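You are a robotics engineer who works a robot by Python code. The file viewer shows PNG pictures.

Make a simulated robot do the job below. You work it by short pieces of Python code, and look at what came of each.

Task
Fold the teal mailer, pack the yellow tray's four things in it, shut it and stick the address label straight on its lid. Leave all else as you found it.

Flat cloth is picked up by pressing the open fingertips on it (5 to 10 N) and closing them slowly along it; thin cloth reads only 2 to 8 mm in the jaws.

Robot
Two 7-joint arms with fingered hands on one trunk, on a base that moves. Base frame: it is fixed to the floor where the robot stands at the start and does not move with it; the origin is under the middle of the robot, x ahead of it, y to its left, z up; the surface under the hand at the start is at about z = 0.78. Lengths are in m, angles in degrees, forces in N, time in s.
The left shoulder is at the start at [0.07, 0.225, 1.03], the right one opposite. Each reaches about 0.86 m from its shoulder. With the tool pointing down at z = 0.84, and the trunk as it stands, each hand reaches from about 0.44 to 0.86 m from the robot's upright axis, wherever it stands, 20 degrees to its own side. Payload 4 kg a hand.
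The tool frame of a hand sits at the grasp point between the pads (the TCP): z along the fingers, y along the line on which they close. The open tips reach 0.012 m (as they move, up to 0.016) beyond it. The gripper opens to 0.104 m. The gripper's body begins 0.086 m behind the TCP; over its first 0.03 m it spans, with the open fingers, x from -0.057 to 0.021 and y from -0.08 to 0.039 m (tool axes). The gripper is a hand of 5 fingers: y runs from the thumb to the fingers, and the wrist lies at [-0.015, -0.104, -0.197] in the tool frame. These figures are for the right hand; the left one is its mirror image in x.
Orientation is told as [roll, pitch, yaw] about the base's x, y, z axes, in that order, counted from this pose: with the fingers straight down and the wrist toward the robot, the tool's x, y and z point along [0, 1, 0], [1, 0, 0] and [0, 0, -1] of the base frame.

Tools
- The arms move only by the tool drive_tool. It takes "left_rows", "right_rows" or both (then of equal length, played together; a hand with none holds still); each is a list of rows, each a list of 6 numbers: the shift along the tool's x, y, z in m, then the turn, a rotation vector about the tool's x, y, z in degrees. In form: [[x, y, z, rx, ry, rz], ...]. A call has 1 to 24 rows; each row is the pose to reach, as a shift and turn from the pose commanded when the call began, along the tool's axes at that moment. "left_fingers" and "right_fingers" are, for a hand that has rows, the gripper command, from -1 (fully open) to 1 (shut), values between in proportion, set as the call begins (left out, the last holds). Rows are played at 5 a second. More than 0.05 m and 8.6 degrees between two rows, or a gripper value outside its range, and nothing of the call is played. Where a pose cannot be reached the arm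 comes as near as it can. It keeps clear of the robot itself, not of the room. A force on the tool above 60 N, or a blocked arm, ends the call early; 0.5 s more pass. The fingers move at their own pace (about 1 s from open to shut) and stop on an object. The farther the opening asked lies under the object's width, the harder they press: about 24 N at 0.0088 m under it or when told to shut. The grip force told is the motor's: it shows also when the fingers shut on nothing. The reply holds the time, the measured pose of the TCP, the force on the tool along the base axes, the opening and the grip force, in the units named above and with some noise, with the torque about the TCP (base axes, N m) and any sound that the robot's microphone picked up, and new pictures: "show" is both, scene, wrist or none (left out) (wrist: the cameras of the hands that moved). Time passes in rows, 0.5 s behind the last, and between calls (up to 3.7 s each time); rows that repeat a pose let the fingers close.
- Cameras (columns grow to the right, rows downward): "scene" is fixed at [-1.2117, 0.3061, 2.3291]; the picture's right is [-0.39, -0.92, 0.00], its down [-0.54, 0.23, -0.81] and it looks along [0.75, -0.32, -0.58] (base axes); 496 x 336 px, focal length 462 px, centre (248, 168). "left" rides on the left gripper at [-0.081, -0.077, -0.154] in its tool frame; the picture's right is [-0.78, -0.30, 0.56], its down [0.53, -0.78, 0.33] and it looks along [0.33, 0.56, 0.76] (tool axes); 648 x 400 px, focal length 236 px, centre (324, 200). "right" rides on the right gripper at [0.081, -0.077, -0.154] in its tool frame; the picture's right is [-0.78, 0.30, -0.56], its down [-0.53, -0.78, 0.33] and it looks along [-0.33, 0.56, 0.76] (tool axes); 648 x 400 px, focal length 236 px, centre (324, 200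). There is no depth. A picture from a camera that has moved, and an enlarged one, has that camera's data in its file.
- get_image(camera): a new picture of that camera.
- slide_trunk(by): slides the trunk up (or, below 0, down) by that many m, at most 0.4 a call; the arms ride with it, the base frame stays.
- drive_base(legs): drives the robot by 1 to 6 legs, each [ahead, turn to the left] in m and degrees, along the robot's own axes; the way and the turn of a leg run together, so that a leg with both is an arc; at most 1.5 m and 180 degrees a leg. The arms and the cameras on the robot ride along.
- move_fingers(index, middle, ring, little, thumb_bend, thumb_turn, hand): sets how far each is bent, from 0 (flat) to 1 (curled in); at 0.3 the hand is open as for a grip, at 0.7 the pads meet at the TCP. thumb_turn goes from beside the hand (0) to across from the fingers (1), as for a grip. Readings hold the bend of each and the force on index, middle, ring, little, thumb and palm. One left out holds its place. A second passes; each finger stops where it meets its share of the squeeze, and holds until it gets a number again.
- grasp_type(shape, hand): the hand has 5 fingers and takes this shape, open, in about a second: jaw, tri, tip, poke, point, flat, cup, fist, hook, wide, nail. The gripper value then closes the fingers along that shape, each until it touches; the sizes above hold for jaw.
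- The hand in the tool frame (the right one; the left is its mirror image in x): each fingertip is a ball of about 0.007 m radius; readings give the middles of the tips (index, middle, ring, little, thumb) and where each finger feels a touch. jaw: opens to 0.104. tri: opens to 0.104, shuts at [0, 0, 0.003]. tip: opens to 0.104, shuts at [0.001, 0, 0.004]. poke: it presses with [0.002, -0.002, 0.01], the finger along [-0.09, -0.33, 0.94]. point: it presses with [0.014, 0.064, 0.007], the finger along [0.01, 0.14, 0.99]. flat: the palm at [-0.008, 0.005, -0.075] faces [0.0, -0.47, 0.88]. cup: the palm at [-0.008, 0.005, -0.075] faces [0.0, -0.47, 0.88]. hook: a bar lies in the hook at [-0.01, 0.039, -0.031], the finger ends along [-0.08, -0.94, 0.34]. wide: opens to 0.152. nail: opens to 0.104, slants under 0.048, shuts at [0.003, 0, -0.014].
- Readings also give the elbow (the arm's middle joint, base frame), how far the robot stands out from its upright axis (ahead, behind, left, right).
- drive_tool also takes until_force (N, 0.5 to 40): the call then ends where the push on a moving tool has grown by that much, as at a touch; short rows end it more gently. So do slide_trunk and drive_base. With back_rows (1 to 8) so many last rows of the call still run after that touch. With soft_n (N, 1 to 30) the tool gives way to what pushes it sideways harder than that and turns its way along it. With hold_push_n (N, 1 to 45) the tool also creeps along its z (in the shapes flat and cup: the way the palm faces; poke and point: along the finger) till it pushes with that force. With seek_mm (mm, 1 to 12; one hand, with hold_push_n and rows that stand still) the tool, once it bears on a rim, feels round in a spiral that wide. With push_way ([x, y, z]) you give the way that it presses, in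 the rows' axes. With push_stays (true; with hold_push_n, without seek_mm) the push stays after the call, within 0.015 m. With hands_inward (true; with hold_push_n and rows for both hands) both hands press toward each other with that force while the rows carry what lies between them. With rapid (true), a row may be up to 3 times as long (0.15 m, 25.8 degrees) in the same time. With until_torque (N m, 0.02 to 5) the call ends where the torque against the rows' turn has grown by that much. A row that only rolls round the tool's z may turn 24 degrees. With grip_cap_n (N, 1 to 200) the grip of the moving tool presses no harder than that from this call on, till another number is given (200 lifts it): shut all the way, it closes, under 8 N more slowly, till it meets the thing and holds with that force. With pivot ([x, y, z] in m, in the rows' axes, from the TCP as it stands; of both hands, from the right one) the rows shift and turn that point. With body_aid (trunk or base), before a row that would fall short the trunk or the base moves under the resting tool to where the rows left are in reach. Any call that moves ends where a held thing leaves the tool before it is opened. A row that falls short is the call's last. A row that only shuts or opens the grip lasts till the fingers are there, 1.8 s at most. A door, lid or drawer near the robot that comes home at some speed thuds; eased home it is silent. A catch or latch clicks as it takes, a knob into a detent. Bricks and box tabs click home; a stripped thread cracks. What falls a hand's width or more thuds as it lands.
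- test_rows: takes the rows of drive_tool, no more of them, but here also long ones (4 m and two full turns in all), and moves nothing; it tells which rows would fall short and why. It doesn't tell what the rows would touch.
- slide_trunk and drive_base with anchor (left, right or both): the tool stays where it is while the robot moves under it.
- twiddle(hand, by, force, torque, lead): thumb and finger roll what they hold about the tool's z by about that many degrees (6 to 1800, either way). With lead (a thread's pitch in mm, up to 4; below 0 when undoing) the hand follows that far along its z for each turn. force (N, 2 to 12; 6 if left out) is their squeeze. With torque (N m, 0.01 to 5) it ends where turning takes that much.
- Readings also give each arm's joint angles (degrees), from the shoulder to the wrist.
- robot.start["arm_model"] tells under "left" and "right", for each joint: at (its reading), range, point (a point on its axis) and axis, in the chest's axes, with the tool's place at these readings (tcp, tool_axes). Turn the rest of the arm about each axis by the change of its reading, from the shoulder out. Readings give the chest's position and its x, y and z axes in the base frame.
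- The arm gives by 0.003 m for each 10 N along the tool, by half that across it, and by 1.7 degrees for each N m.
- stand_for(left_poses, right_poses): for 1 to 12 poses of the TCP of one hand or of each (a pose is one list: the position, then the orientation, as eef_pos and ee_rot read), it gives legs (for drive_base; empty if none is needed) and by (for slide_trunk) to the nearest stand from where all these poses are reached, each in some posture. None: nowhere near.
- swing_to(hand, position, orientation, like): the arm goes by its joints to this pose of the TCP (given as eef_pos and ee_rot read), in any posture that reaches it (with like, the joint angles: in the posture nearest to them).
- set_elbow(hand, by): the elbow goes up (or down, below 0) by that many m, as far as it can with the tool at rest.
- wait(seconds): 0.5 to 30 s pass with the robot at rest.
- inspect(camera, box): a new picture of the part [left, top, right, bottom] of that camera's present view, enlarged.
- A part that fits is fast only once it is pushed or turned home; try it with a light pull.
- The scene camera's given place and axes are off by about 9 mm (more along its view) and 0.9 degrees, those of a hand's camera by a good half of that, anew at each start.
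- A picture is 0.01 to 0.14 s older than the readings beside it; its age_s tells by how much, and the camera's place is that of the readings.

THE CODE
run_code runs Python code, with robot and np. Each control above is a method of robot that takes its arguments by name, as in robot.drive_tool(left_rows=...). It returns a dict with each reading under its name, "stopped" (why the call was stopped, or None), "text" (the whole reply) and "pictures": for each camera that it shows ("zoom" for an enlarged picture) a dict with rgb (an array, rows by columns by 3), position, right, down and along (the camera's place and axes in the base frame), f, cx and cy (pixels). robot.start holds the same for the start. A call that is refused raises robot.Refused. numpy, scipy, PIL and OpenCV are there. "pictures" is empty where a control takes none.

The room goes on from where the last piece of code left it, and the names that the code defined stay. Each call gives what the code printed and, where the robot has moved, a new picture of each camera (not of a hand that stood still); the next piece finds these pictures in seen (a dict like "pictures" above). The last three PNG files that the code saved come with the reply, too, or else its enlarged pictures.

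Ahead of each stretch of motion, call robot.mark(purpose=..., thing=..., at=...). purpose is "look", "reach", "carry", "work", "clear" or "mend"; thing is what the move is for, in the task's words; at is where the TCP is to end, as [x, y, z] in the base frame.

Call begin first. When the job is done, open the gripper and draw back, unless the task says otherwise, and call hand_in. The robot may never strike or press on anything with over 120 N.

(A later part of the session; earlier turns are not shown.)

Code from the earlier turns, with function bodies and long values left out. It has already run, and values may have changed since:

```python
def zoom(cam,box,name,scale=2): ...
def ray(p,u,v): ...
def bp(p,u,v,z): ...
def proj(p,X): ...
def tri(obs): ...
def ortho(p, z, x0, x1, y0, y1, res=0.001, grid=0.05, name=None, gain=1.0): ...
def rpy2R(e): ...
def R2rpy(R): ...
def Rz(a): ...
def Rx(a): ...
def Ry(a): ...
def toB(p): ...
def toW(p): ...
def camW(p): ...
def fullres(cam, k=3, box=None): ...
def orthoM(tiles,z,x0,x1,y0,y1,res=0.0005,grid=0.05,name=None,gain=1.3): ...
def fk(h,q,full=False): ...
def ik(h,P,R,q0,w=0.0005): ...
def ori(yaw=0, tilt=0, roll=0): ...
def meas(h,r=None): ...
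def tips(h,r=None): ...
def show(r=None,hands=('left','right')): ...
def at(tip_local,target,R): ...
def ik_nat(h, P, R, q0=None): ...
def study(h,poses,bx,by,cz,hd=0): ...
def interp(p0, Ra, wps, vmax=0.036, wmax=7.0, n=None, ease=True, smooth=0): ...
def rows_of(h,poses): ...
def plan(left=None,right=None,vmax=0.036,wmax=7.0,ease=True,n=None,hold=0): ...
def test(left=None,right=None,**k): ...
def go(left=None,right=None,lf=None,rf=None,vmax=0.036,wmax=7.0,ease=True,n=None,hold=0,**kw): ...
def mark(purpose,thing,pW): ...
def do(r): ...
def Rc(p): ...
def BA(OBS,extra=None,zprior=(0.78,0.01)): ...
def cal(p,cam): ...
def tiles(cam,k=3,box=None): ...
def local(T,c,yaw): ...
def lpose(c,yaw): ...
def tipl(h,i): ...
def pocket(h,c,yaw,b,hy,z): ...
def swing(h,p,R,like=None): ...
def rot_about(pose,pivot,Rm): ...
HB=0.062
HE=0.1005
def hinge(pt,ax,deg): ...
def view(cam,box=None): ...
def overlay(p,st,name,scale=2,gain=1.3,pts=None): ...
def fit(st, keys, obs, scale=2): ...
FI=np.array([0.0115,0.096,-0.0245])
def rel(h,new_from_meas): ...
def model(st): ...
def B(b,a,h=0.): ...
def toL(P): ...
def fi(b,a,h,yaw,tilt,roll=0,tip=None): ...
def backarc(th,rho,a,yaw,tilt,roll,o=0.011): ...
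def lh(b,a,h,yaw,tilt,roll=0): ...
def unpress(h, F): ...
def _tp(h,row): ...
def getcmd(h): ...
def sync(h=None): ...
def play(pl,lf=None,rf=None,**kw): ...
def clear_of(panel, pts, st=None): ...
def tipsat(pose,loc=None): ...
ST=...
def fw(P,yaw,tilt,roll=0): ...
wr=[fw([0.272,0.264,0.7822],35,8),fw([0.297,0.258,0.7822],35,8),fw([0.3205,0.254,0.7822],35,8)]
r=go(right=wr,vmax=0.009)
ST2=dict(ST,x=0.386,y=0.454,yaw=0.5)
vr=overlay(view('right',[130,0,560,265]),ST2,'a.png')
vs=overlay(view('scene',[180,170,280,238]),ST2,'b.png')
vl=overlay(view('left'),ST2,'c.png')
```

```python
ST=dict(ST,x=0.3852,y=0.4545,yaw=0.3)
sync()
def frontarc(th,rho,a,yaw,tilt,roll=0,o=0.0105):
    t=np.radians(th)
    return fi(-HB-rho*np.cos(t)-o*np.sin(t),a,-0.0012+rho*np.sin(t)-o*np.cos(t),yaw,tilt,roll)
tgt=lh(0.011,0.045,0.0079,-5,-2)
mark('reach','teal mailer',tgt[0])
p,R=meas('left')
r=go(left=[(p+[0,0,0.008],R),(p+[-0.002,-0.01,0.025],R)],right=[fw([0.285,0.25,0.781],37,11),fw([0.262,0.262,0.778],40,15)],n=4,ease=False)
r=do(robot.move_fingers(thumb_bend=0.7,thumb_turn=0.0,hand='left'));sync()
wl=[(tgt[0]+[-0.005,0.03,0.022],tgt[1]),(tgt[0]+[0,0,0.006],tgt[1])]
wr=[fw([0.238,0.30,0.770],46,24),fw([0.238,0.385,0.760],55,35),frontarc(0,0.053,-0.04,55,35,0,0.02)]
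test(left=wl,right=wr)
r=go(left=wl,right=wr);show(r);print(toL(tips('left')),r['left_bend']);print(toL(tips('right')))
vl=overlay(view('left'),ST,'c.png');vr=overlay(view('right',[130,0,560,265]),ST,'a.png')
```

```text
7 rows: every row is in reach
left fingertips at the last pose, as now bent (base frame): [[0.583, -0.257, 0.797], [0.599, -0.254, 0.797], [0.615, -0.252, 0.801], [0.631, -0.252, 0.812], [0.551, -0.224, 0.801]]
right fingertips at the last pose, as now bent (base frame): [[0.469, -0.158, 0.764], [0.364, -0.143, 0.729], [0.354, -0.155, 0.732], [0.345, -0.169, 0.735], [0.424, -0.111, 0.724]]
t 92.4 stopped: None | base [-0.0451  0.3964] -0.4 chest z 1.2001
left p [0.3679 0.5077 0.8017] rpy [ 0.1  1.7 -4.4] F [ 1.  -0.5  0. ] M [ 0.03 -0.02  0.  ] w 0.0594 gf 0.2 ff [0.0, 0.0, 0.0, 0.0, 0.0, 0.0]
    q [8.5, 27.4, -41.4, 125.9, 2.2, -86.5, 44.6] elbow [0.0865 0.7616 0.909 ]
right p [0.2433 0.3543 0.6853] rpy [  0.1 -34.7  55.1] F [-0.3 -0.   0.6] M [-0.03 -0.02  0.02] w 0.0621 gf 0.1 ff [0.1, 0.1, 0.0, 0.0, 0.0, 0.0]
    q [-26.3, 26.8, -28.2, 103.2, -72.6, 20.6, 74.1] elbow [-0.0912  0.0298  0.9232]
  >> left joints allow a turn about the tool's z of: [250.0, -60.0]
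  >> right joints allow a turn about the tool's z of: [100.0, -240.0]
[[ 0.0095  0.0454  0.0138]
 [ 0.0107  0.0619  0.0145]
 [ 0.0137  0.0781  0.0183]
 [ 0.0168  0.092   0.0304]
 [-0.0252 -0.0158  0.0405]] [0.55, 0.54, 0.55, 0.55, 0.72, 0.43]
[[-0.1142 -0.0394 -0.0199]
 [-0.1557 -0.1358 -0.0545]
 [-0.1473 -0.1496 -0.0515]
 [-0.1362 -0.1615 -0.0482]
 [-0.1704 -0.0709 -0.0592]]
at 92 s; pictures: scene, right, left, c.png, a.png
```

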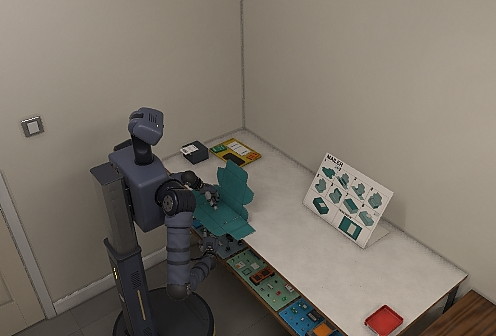

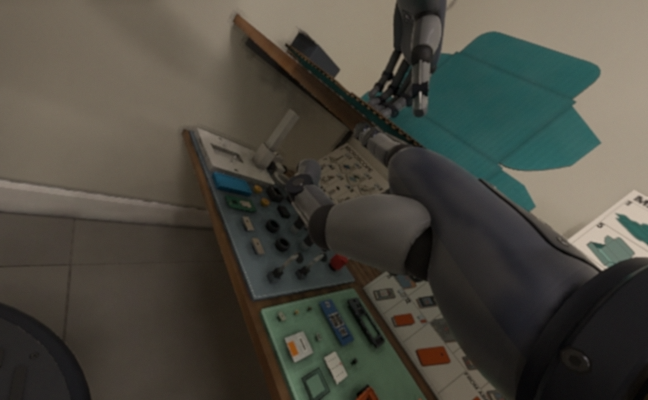

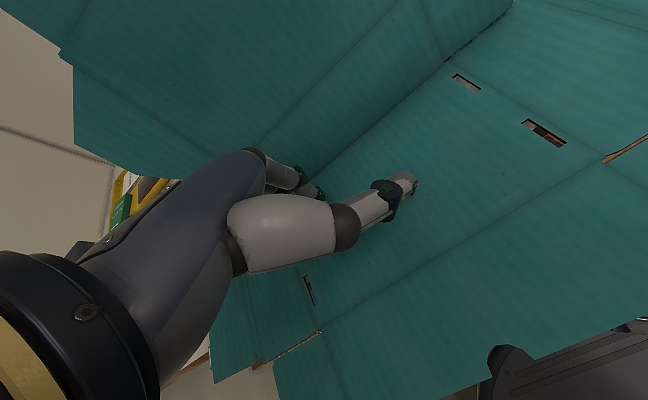

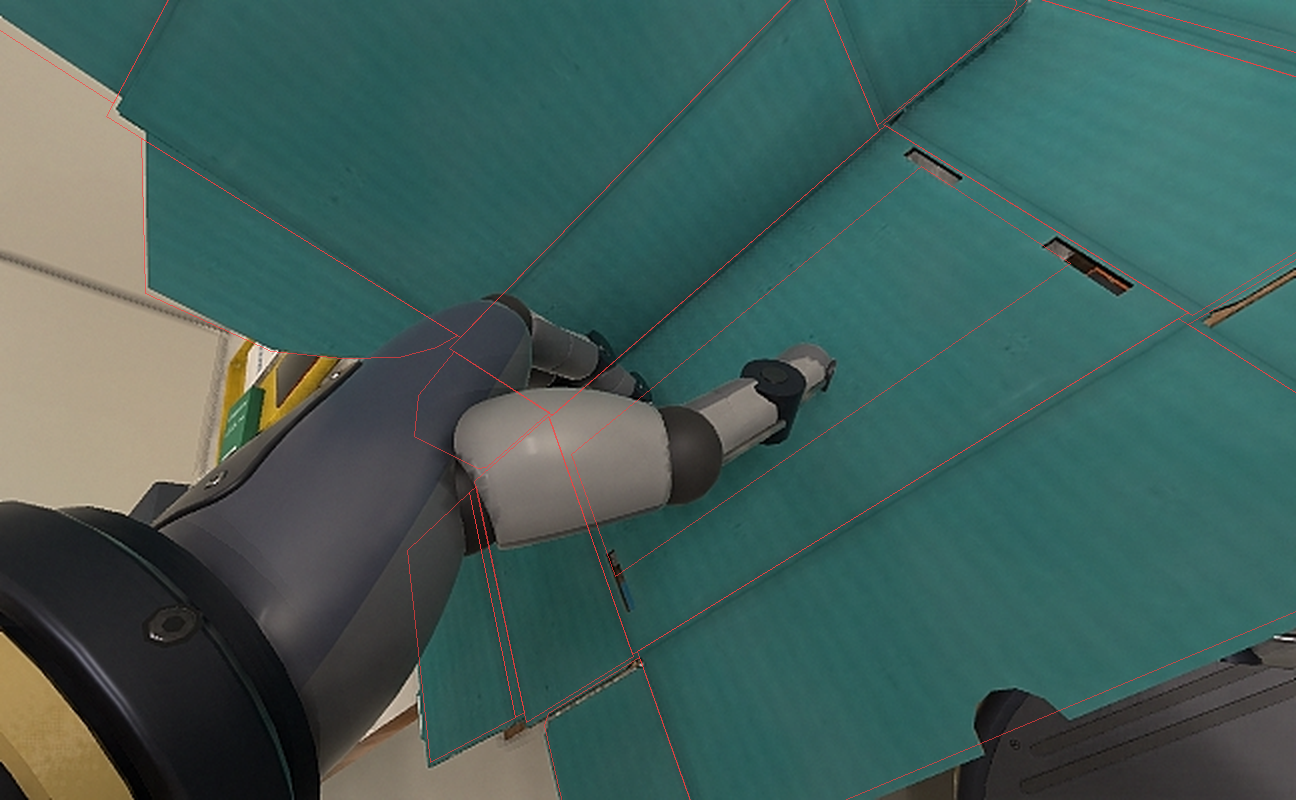

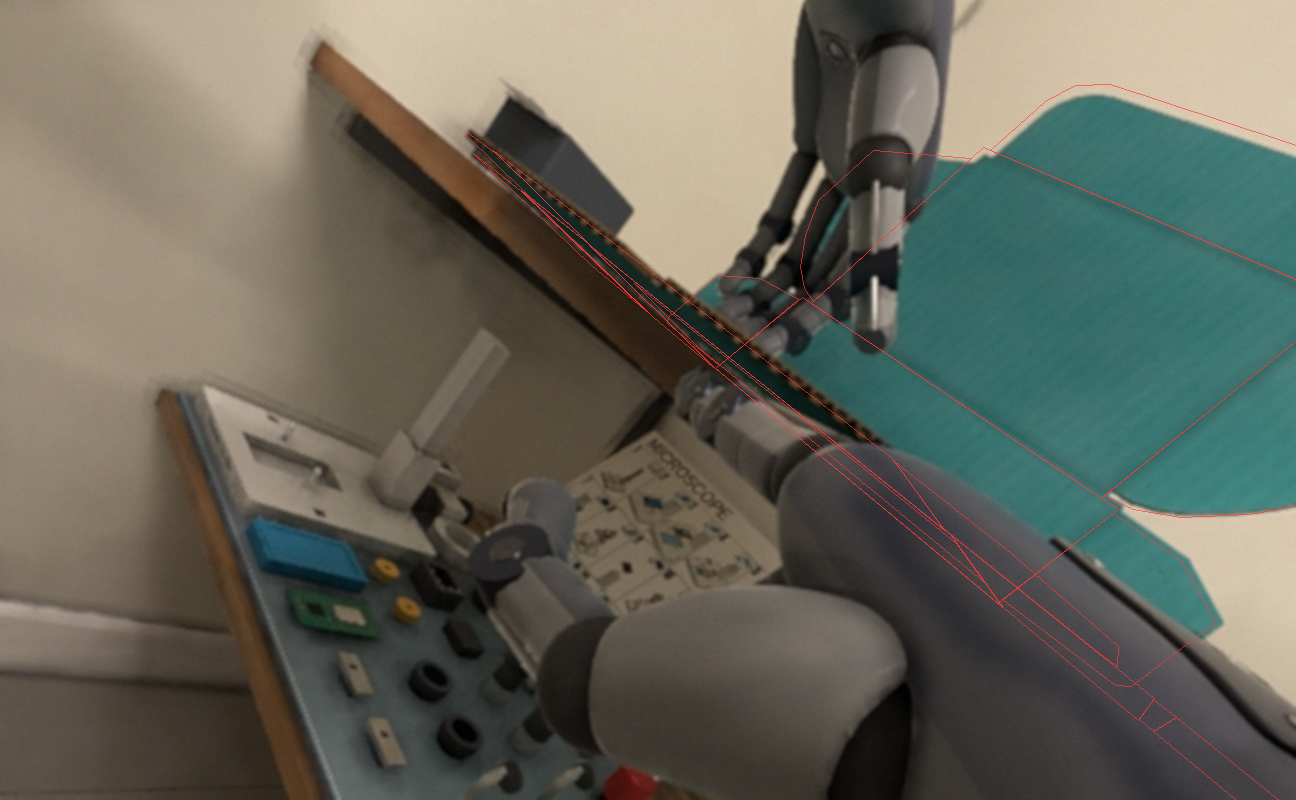

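```python
mark('work','teal mailer',tgt[0])
r=go(left=[tgt],n=2,hold=4,hold_push_n=27,push_stays=True);show(r,['left']);print(toL(tips('left')),r['left_bend'])
wr=[frontarc(0,0.055,-0.04,46,40,0,0.014),frontarc(15,0.055,-0.04,45,40),frontarc(30,0.054,-0.04,45,38),frontarc(50,0.053,-0.04,45,33)]
test(right=wr,vmax=0.008,wmax=4)
mark('work','teal mailer',wr[-1][0])
r=go(right=wr,vmax=0.008,wmax=4);show(r);print(toL(tips('left')),r['left_bend']);print(toL(tips('right')))
ST['F']=50
vl=overlay(view('left'),ST,'c.png');vr=overlay(view('right',[130,0,560,265]),ST,'a.png')
```

```text
t 93.9 stopped: None | base [-0.0451  0.3964] -0.4 chest z 1.2
left p [0.3714 0.5061 0.7936] rpy [-0.6 -0.3 -4.7] F [ 0.6  2.5 25.7] M [-0.12 -0.61  0.04] w 0.0906 gf 13.4 ff [20.3, 5.2, 0.1, 0.1, 0.1, 0.0]
    q [7.1, 27.9, -41.4, 124.5, 0.7, -82.2, 45.1] elbow [0.08   0.7643 0.9071]
  >> left_mean force: [2.44, 0.35, 24.29]
  >> left_touch: [[-0.0093, 0.0252, 0.0113], [0.0093, 0.0229, 0.0117], -, -, -]
  >> right_mean force: [0.0, -0.06, 0.1]
  >> left joints allow a turn about the tool's z of: [250.0, -70.0]
[[ 0.0101  0.0445  0.0083]
 [ 0.0122  0.0602  0.0083]
 [ 0.0173  0.0763  0.0109]
 [ 0.0184  0.0923  0.0235]
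 [-0.0056 -0.0407  0.0718]] [0.58, 0.57, 0.55, 0.54, 0.76, 0.07]
11 rows: every row is in reach
right fingertips at the last pose, as now bent (base frame): [[0.472, -0.168, 0.818], [0.37, -0.135, 0.786], [0.358, -0.145, 0.79], [0.347, -0.157, 0.793], [0.433, -0.117, 0.779]]
!! right off by [-0.0042  0.0002 -0.0023] 0.4
t 96.7 stopped: None | base [-0.0451  0.3964] -0.4 chest z 1.2
left p [0.3717 0.5058 0.7934] rpy [-0.7 -0.4 -4.7] F [ 0.6  0.5 26.5] M [-0.18 -0.61  0.03] w 0.0915 gf 13.3 ff [20.5, 5.9, 0.0, 0.0, 0.0, 0.0]
    q [7.1, 27.9, -41.4, 124.5, 0.7, -82.0, 45.2] elbow [0.08   0.7643 0.9071]
right p [0.238  0.3583 0.74  ] rpy [ -0.3 -32.8  45.7] F [-2.2  1.3 -4.4] M [-0.32  0.03  0.21] w 0.0577 gf 2.2 ff [4.7, 0.0, 0.1, 0.0, 0.1, 0.0]
    q [-15.8, 43.4, -53.3, 118.4, -60.4, -15.0, 75.6] elbow [-0.03   -0.043   0.9583]
  >> left_touch: [[-0.0091, 0.0249, 0.0114], [0.0103, 0.0229, 0.0097], -, -, -]
  >> right_touch: [[0.0068, 0.099, -0.027], -, -, -, -]
  >> right joints allow a turn about the tool's z of: [100.0, -100.0]
[[ 0.0104  0.0441  0.0081]
 [ 0.0125  0.0598  0.0081]
 [ 0.0176  0.0759  0.0107]
 [ 0.0187  0.0919  0.0233]
 [-0.0066 -0.0393  0.0719]] [0.58, 0.57, 0.55, 0.54, 0.77, 0.09]
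[[-0.1084 -0.0406  0.0276]
 [-0.1661 -0.1278  0.0015]
 [-0.1601 -0.1427  0.0047]
 [-0.151  -0.1562  0.0083]
 [-0.1698 -0.0622 -0.0048]]
at 97 s; pictures: scene, right, left, c.png, a.png
```

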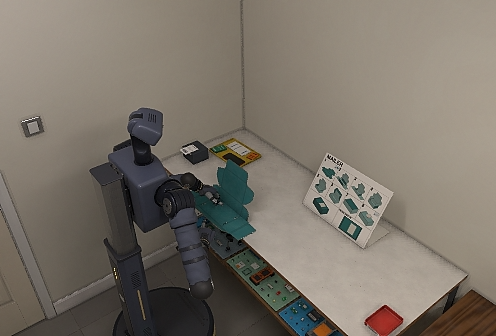

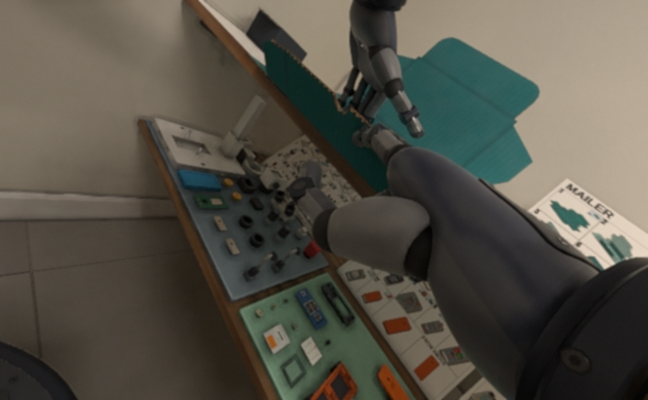

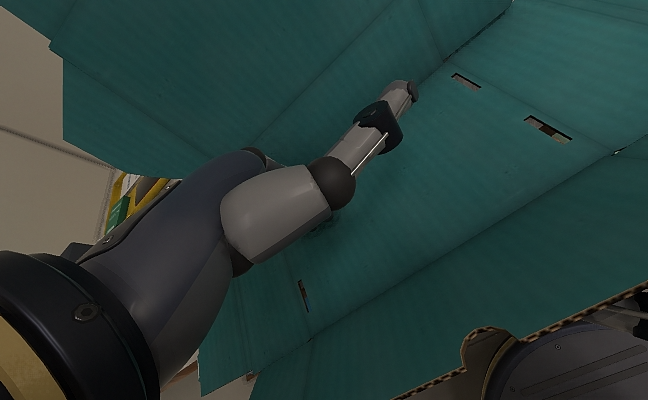

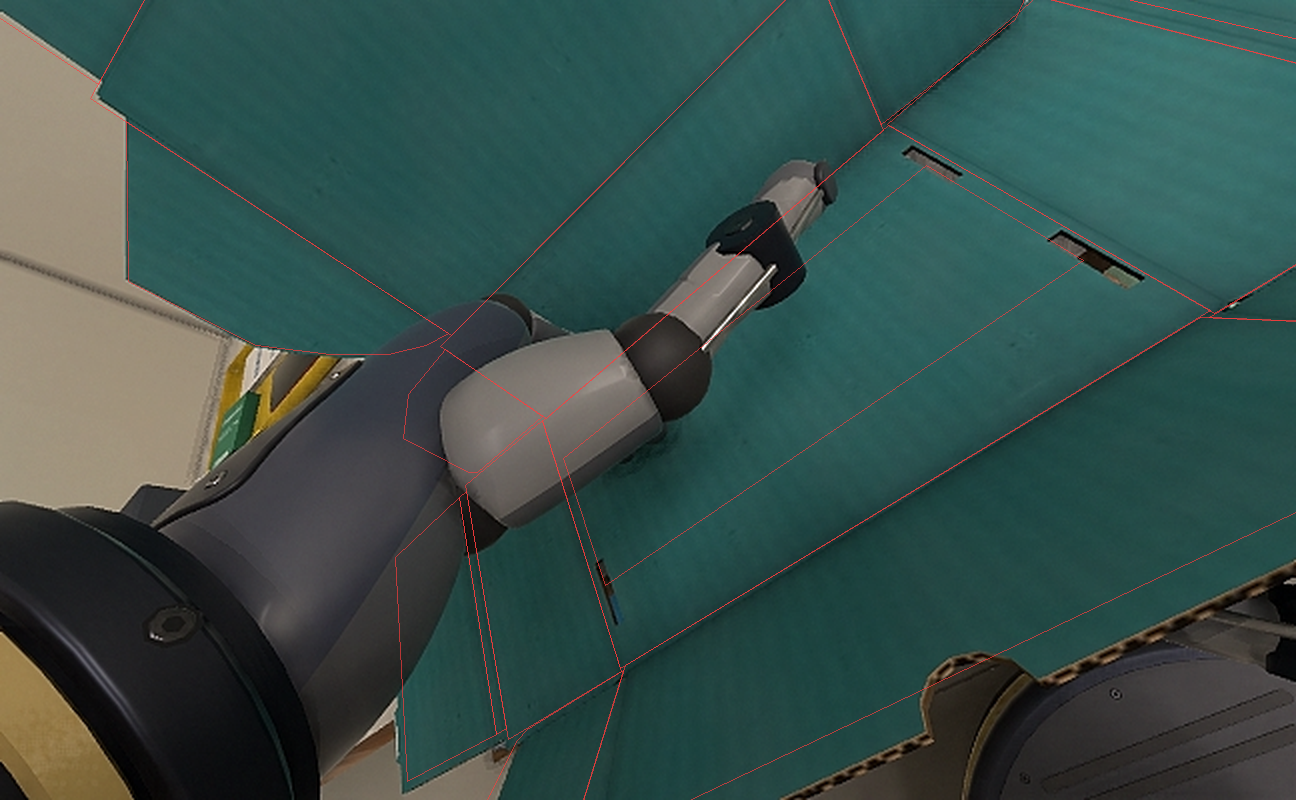

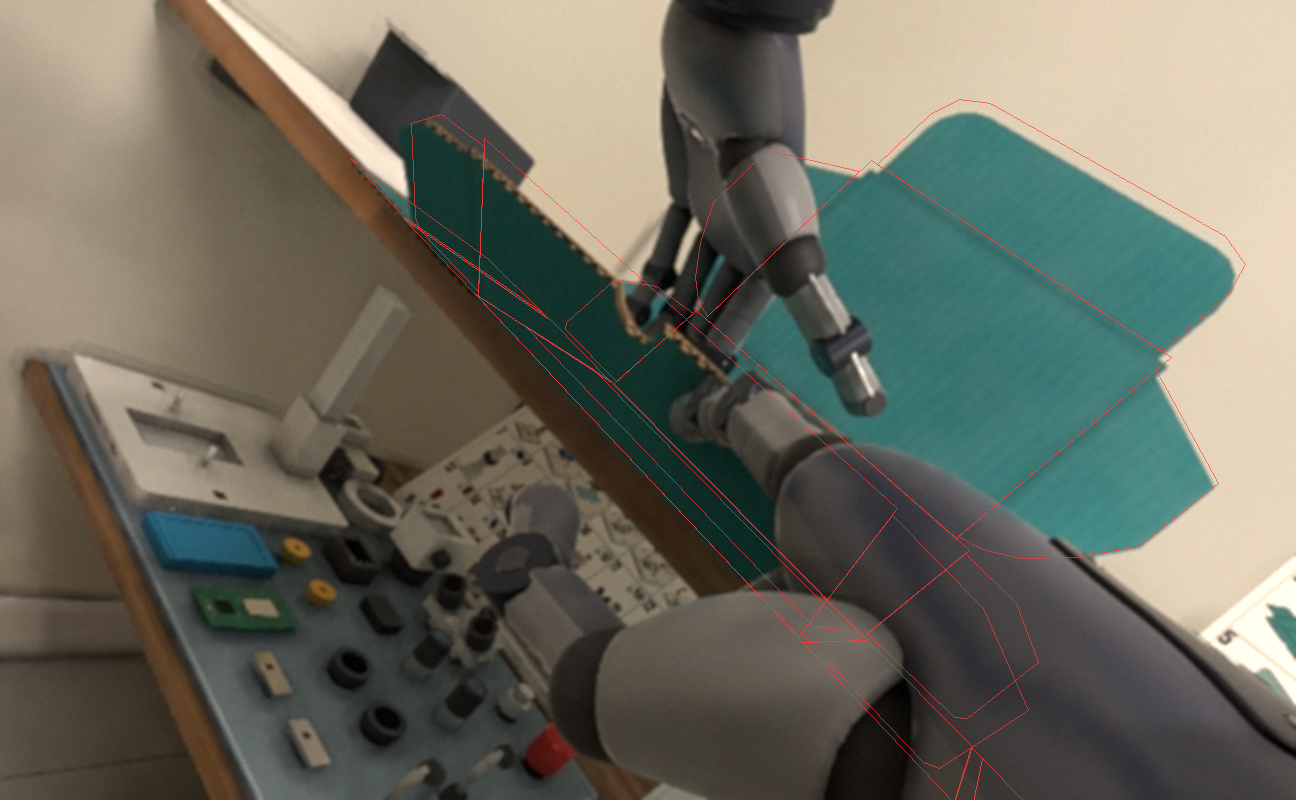

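```python
wr=[frontarc(70,0.052,-0.043,45,27),frontarc(90,0.051,-0.046,45,21),frontarc(110,0.050,-0.05,45,15),frontarc(124,0.050,-0.052,45,11),frontarc(135,0.050,-0.052,45,9)]
test(right=wr,vmax=0.011,wmax=4)
mark('work','teal mailer',wr[-1][0])
r=go(right=wr,vmax=0.011,wmax=4,hold=2);show(r);print(toL(tips('right')))
ST['F']=133
vl=overlay(view('left'),ST,'c.png');vr=overlay(view('right',[130,0,560,265]),ST,'a.png')
```

```text
9 rows: every row is in reach
right fingertips at the last pose, as now bent (base frame): [[0.475, -0.241, 0.823], [0.374, -0.204, 0.84], [0.364, -0.215, 0.846], [0.354, -0.228, 0.849], [0.432, -0.181, 0.816]]
!! right off by [-0.0046  0.0014  0.0021] 0.9
t 99.5 stopped: None | base [-0.0451  0.3964] -0.4 chest z 1.2001
left p [0.3721 0.5054 0.794 ] rpy [-0.7 -0.4 -4.8] F [ 2.   0.  25.7] M [-0.18 -0.72  0.03] w 0.0933 gf 12.9 ff [20.0, 5.8, 0.0, 0.1, 0.0, 0.0]
    q [7.1, 27.9, -41.4, 124.4, 0.6, -81.8, 45.2] elbow [0.08   0.7643 0.9071]
right p [0.2909 0.331  0.787 ] rpy [-0.2 -9.7 45.9] F [-3.1  0.6  1.6] M [ 0.02 -0.16  0.3 ] w 0.0616 gf 1.4 ff [3.5, 0.1, 0.1, 0.1, 0.1, 0.0]
    q [27.0, 51.1, -77.9, 130.7, 5.6, -47.8, 44.2] elbow [ 0.1328 -0.0723  1.0058]
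  >> left_mean force: [0.56, -1.76, 25.89]
  >> left_touch: [[-0.0091, 0.0255, 0.0111], [0.0095, 0.0229, 0.0108], -, -, -]
  >> right_mean force: [0.3, 3.01, 1.8]
  >> right_touch: [[0.0042, 0.0994, -0.0215], -, -, -, -]
  >> right joints allow a turn about the tool's z of: [110.0, -50.0]
[[-0.0376 -0.0542  0.0426]
 [-0.099  -0.1411  0.059 ]
 [-0.0917 -0.1547  0.0645]
 [-0.0814 -0.167   0.0691]
 [-0.1089 -0.0791  0.0362]]
at 99 s; pictures: scene, right, c.png, a.png
```

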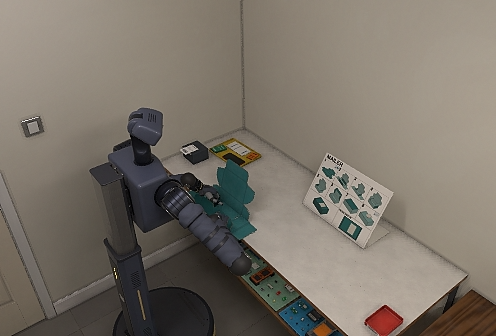

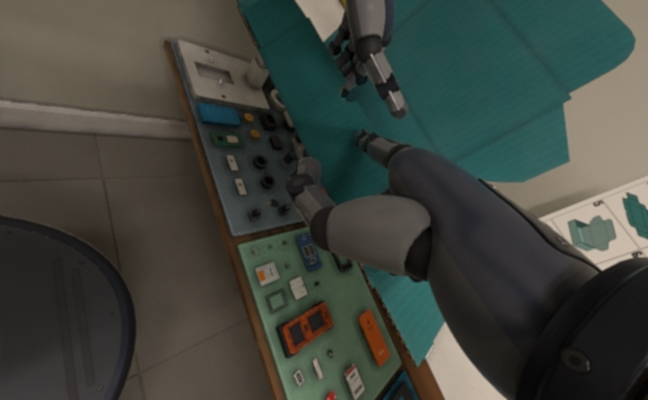

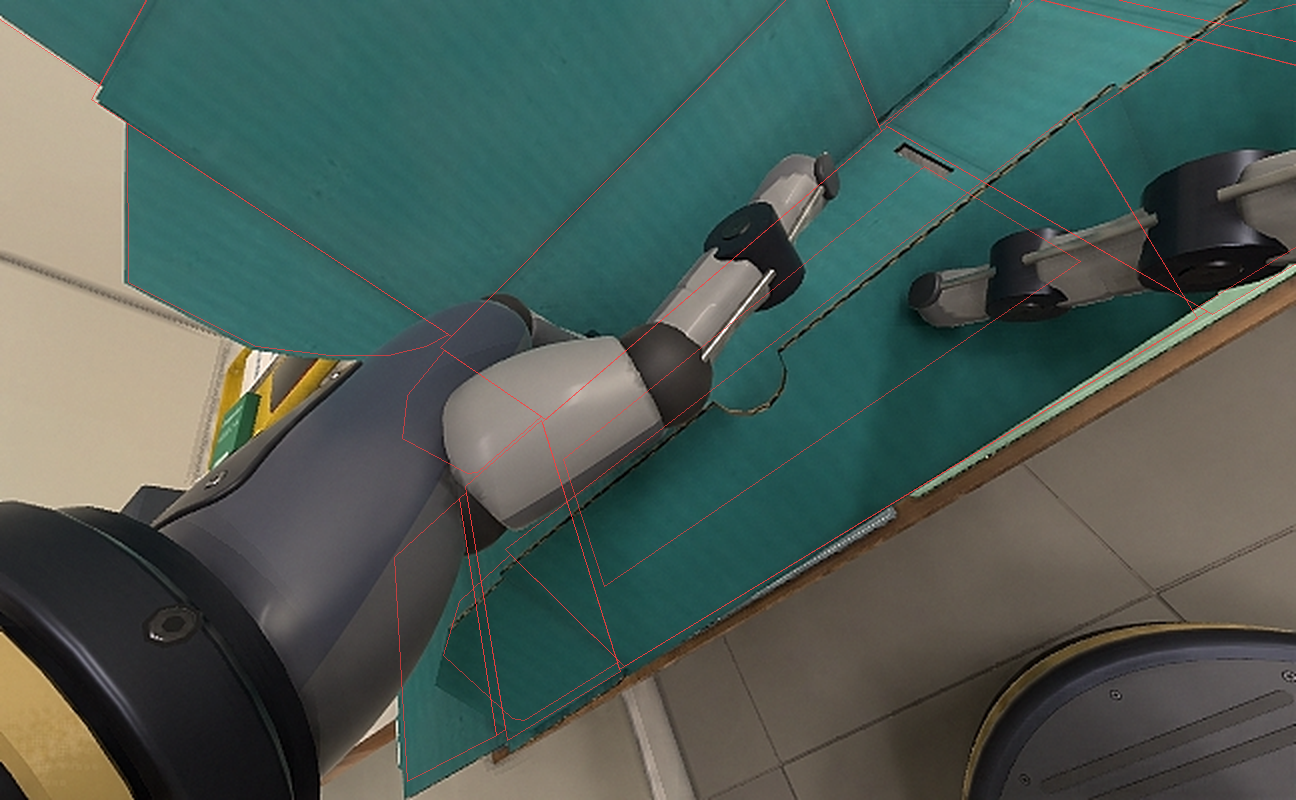

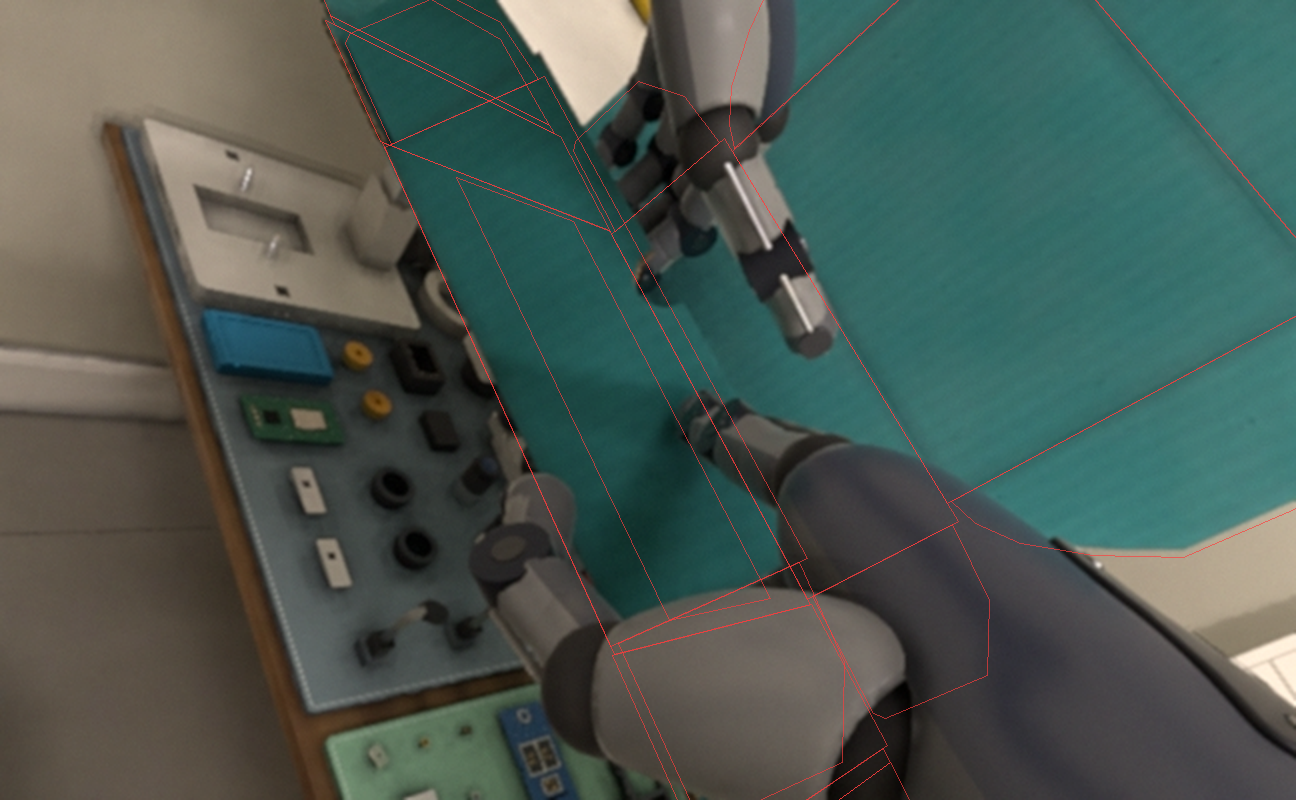

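```python
r=go(right=[frontarc(141,0.050,-0.052,45,9)],n=2,hold=3);print(r['time'],r['right_finger forces'][0],toW(r['right_mean force']),toL(tips('right'))[0])
for i in range(2):
    r=do(robot.wait(seconds=4));print(r['time'],r['right_finger forces'][0],toW(r['right_contact_force']),toW(r['right_moment']),toL(tips('right'))[0])
ST['F']=134
vl=overlay(view('left'),ST,'c.png')
```

```text
!! right off by [-0.0015  0.0015  0.0037] 1.1
101.0 3.3 [-2.5087  0.8037  1.69  ] [-0.0276 -0.0515  0.048 ]
105.4 2.4 [-2.19   -0.8797  1.6   ] [ 0.1686 -0.1469  0.09  ] [-0.0405 -0.0468  0.0359]
109.5 3.1 [-2.1733  1.1818  2.3   ] [ 0.1436 -0.2437  0.23  ] [-0.0384 -0.0471  0.0369]
at 110 s; pictures: scene, right, c.png
```

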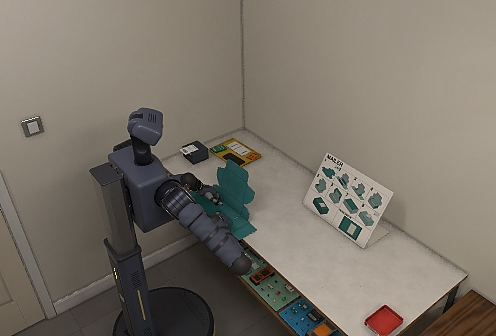

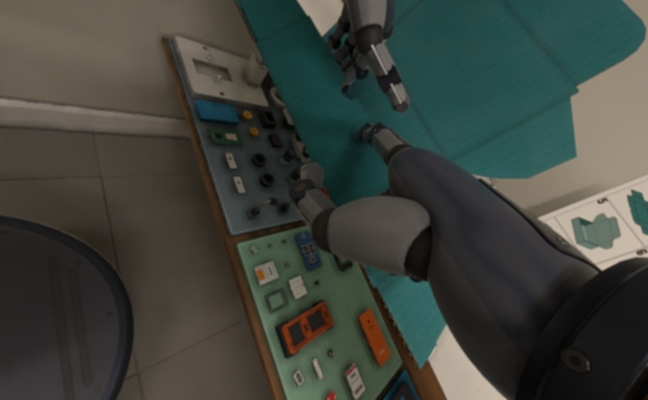

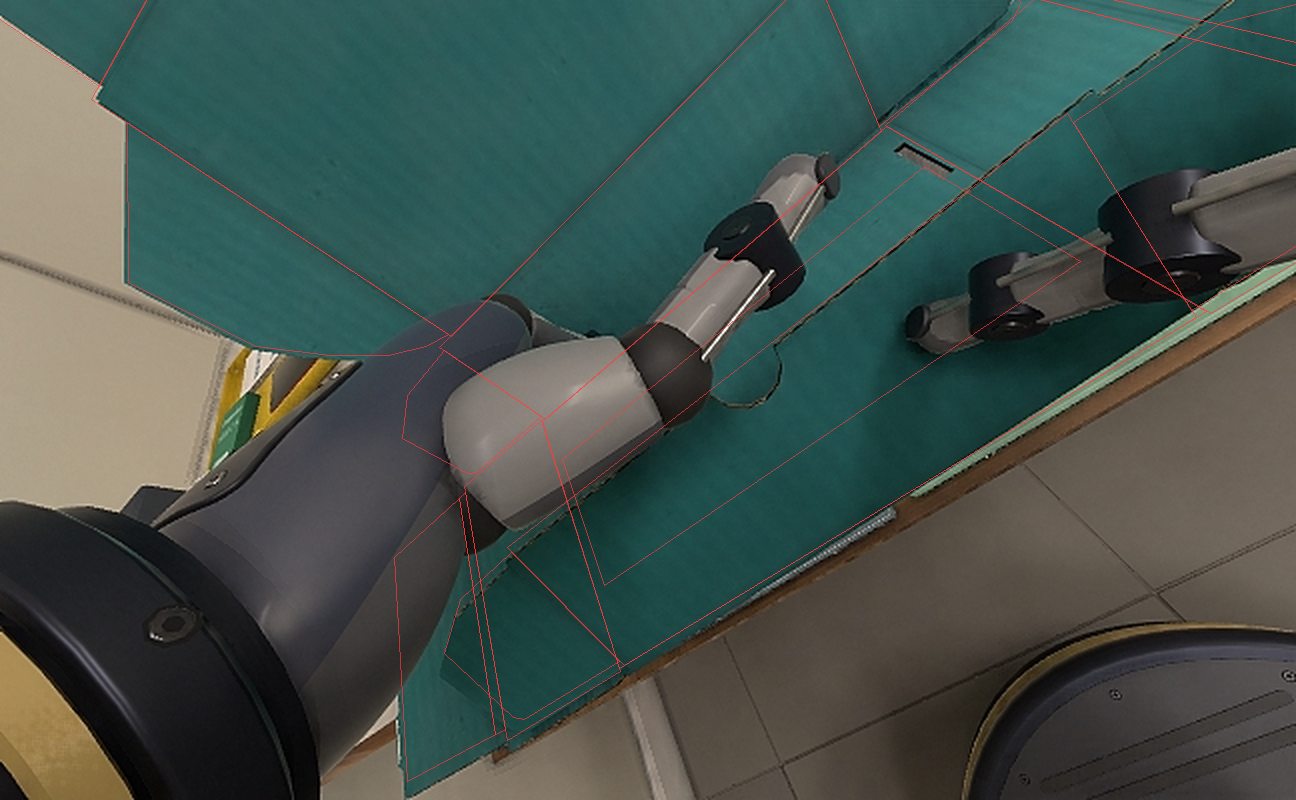

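```python
sync('right')
def ear(s,phi,h,yaw,tilt,r_=0.04,o=0.0105,lean=0.0,t=-1):
    # s=-1 front, +1 back; t=-1 right, +1 left; lean: outward shift of the hinge at that height
    f=np.radians(phi)
    return s*(HB+lean-r_*np.sin(f)+o*np.cos(f)),t*(HE+r_*np.cos(f)+o*np.sin(f)),h,yaw,tilt
wr=[frontarc(105,0.047,-0.06,47,7),frontarc(80,0.045,-0.085,52,3,0,0.018),fi(-0.092,-0.125,0.03,58,-3),fi(-0.088,-0.141,0.023,60,-5)]
test(right=wr,vmax=0.022)
mark('reach','teal mailer',wr[-1][0])
r=go(right=wr,vmax=0.022);show(r);print(toL(tips('right')),r['right_bend'])
ST['F']=80
vl=overlay(view('left'),ST,'c.png');vr=overlay(view('right',[130,0,560,265]),ST,'a.png')
```

```text
8 rows: every row is in reach
right fingertips at the last pose, as now bent (base frame): [[0.378, -0.213, 0.807], [0.276, -0.205, 0.847], [0.27, -0.219, 0.853], [0.265, -0.234, 0.857], [0.318, -0.168, 0.813]]
t 112.7 stopped: None | base [-0.0451  0.3964] -0.4 chest z 1.2001
left p [0.3723 0.5055 0.794 ] rpy [-0.7 -0.4 -4.8] F [ 1.7  0.4 25.3] M [-0.22 -0.68  0.02] w 0.0936 gf 12.7 ff [20.8, 5.4, 0.0, 0.0, 0.0, 0.0]
    q [7.1, 27.9, -41.4, 124.5, 0.6, -81.9, 45.2] elbow [0.08   0.7643 0.9071]
right p [0.2583 0.2219 0.788 ] rpy [ 0.   4.7 60.1] F [ 1.  -0.2  0.2] M [ 0.04 -0.01  0.03] w 0.0603 gf 0.2 ff [0.0, 0.0, 0.0, 0.0, 0.1, 0.0]
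    q [40.9, 69.0, -85.7, 133.1, 39.8, -41.4, 14.2] elbow [ 0.1169 -0.1323  1.0962]
  >> left_touch: [[-0.0083, 0.026, 0.0109], [0.0096, 0.023, 0.0109], -, -, -]
  >> right joints allow a turn about the tool's z of: [90.0, -240.0]
[[-0.088  -0.1411  0.0223]
 [-0.1205 -0.2384  0.0622]
 [-0.1092 -0.2485  0.0686]
 [-0.0956 -0.257   0.0734]
 [-0.1465 -0.1887  0.0295]] [0.0, 1.0, 1.0, 1.0, 0.95, 0.65]
at 113 s; pictures: scene, right, c.png, a.png
```

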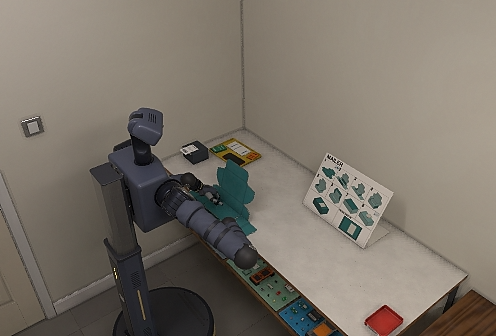

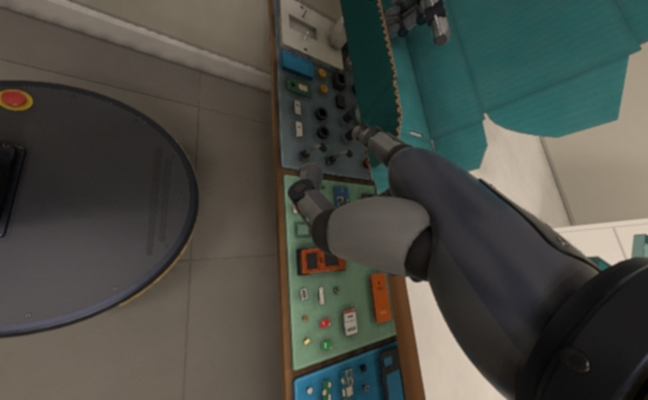

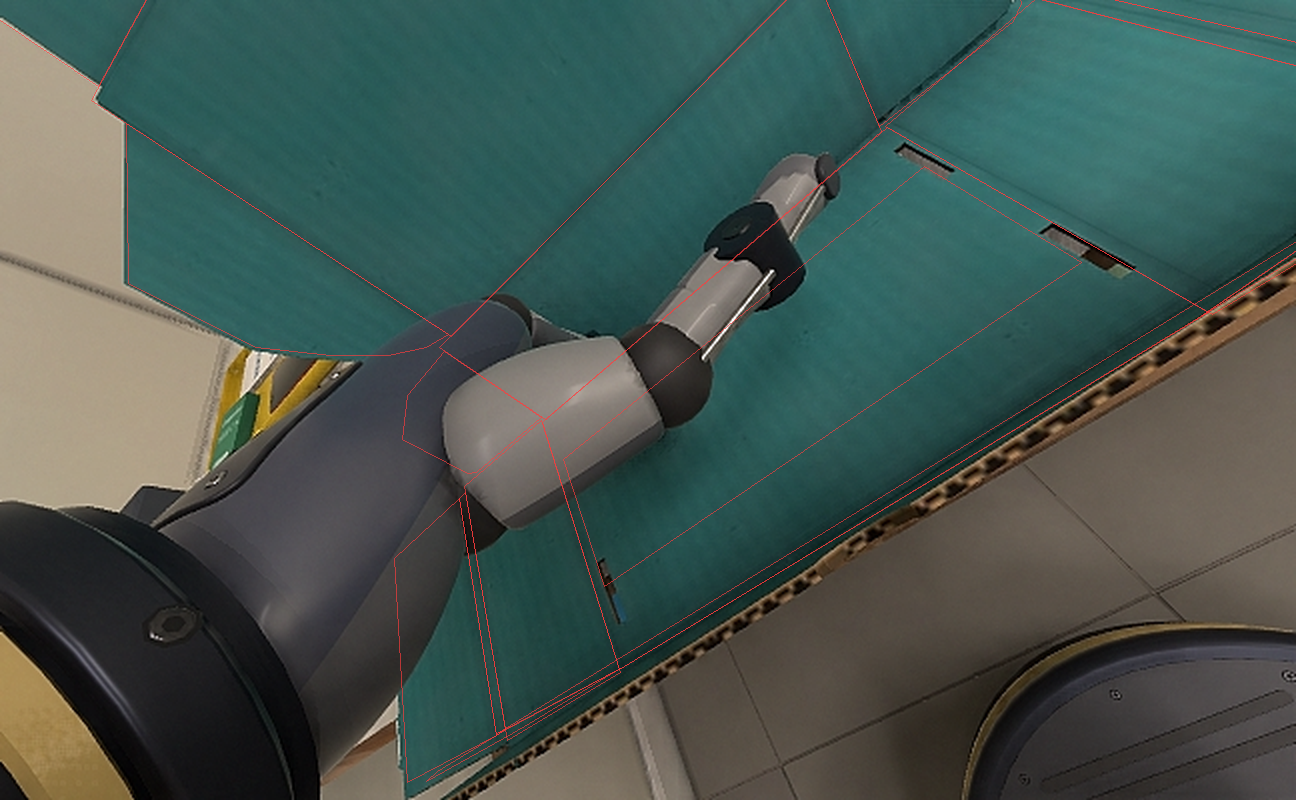

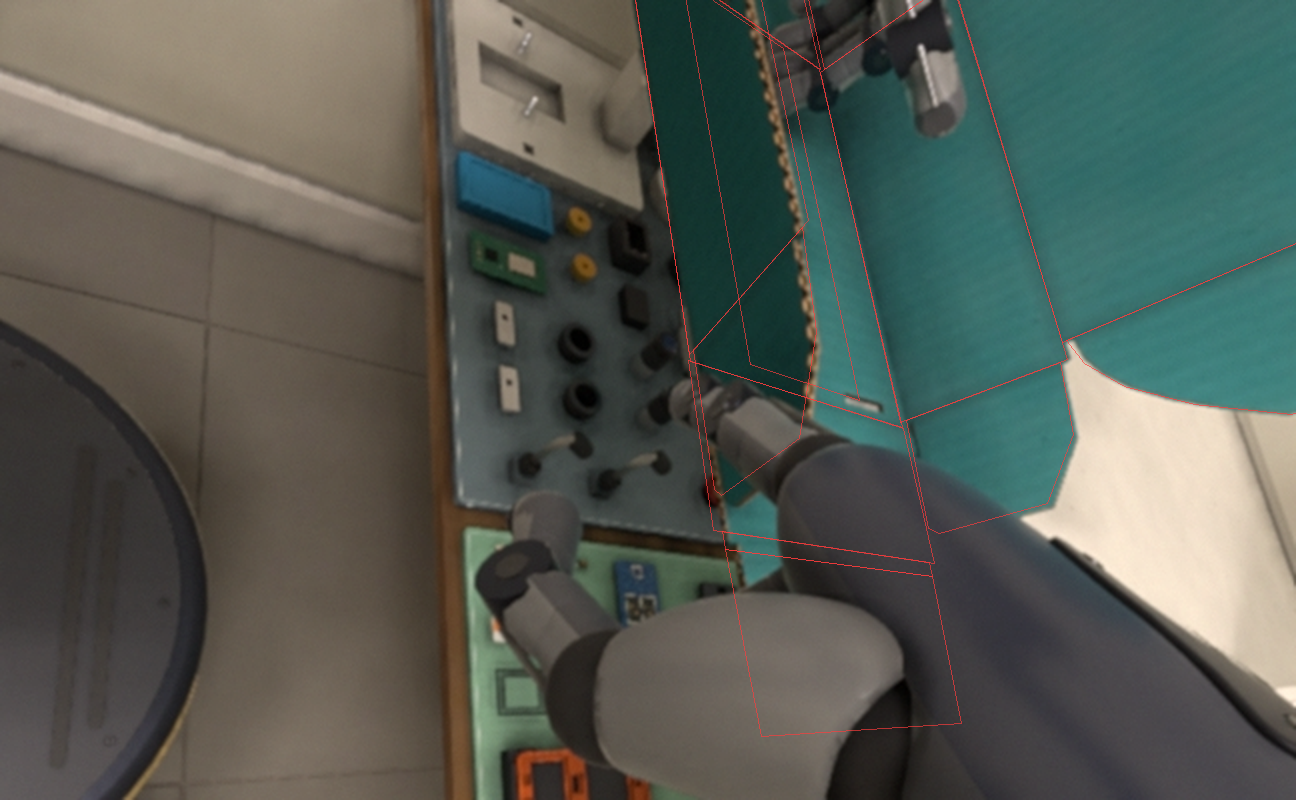

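```python
ST['F']=76
ST=fit(ST,['x','y','yaw'],[(vl,'slots',0,1087,250),(vl,'slots',1,924,161),(vl,'slots',3,612,591),(vr,'slots',1,863,404)])
wr=[fi(*ear(-1,0,0.022,60,-5,lean=0.005)),fi(*ear(-1,20,0.022,62,-5,lean=-0.003)),fi(*ear(-1,45,0.022,66,-5,lean=-0.002)),fi(*ear(-1,70,0.022,70,-5)),fi(*ear(-1,95,0.022,75,-5,lean=0.003)),fi(*ear(-1,118,0.022,79,-5,lean=0.006)),fi(*ear(-1,138,0.022,82,-5,lean=0.009))]
test(right=wr,vmax=0.01)
mark('work','teal mailer',wr[-1][0])
r=go(right=wr,vmax=0.01,hold=4);show(r);print(toL(tips('right')),r['right_bend'])
ST2=dict(ST,F=68,Fr=133)
vl=overlay(view('left'),ST2,'c.png');vr=overlay(view('right',[130,0,560,265]),ST2,'a.png')
```

```text
{'x': 0.3845, 'y': 0.4521, 'tilt': 0, 'B': 72.8, 'L': 4.3, 'yaw': 1.9, 'roll': 0, 'Or': 0, 'Br': 6.1, 'Wr': -10.1, 'F': 76} res [-0.9  0.7  0.7  0.8  1.4 -0.2  0.6  0.6]
15 rows: every row is in reach
right fingertips at the last pose, as now bent (base frame): [[0.45, -0.246, 0.805], [0.353, -0.282, 0.846], [0.353, -0.297, 0.852], [0.355, -0.313, 0.856], [0.376, -0.23, 0.812]]
t 117.0 stopped: None | base [-0.0451  0.3964] -0.4 chest z 1.2
left p [0.3724 0.5055 0.794 ] rpy [-0.7 -0.4 -4.8] F [ 1.   0.  27.1] M [-0.18 -0.62  0.03] w 0.0936 gf 13.2 ff [21.1, 5.2, 0.1, 0.1, 0.0, 0.0]
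    q [7.1, 27.9, -41.4, 124.5, 0.7, -81.9, 45.2] elbow [0.08   0.7643 0.9071]
right p [0.3523 0.2741 0.7889] rpy [-0.   4.7 83.7] F [ 0.3 -0.6 -0.9] M [-0.03  0.02 -0.05] w 0.0568 gf 0.4 ff [0.9, 0.0, 0.0, 0.0, 0.0, 0.0]
    q [58.7, 51.0, -90.7, 111.7, 76.4, -44.8, -27.0] elbow [ 0.2174 -0.0723  1.0837]
  >> left_mean force: [0.91, -1.11, 26.49]
  >> left_touch: [[-0.0091, 0.0261, 0.0117], [0.0102, 0.0227, 0.0111], -, -, -]
  >> right_mean force: [-0.28, -0.75, -0.05]
  >> right_touch: [[0.0129, 0.0989, -0.0182], -, -, -, -]
  >> right joints allow a turn about the tool's z of: [150.0, -180.0]
[[-0.0337 -0.083   0.0187]
 [-0.0286 -0.18    0.0631]
 [-0.0144 -0.1851  0.0695]
 [ 0.0014 -0.1878  0.0743]
 [-0.0733 -0.142   0.0308]] [0.05, 1.0, 1.0, 1.0, 0.95, 0.61]
at 117 s; pictures: scene, right, c.png, a.png
```

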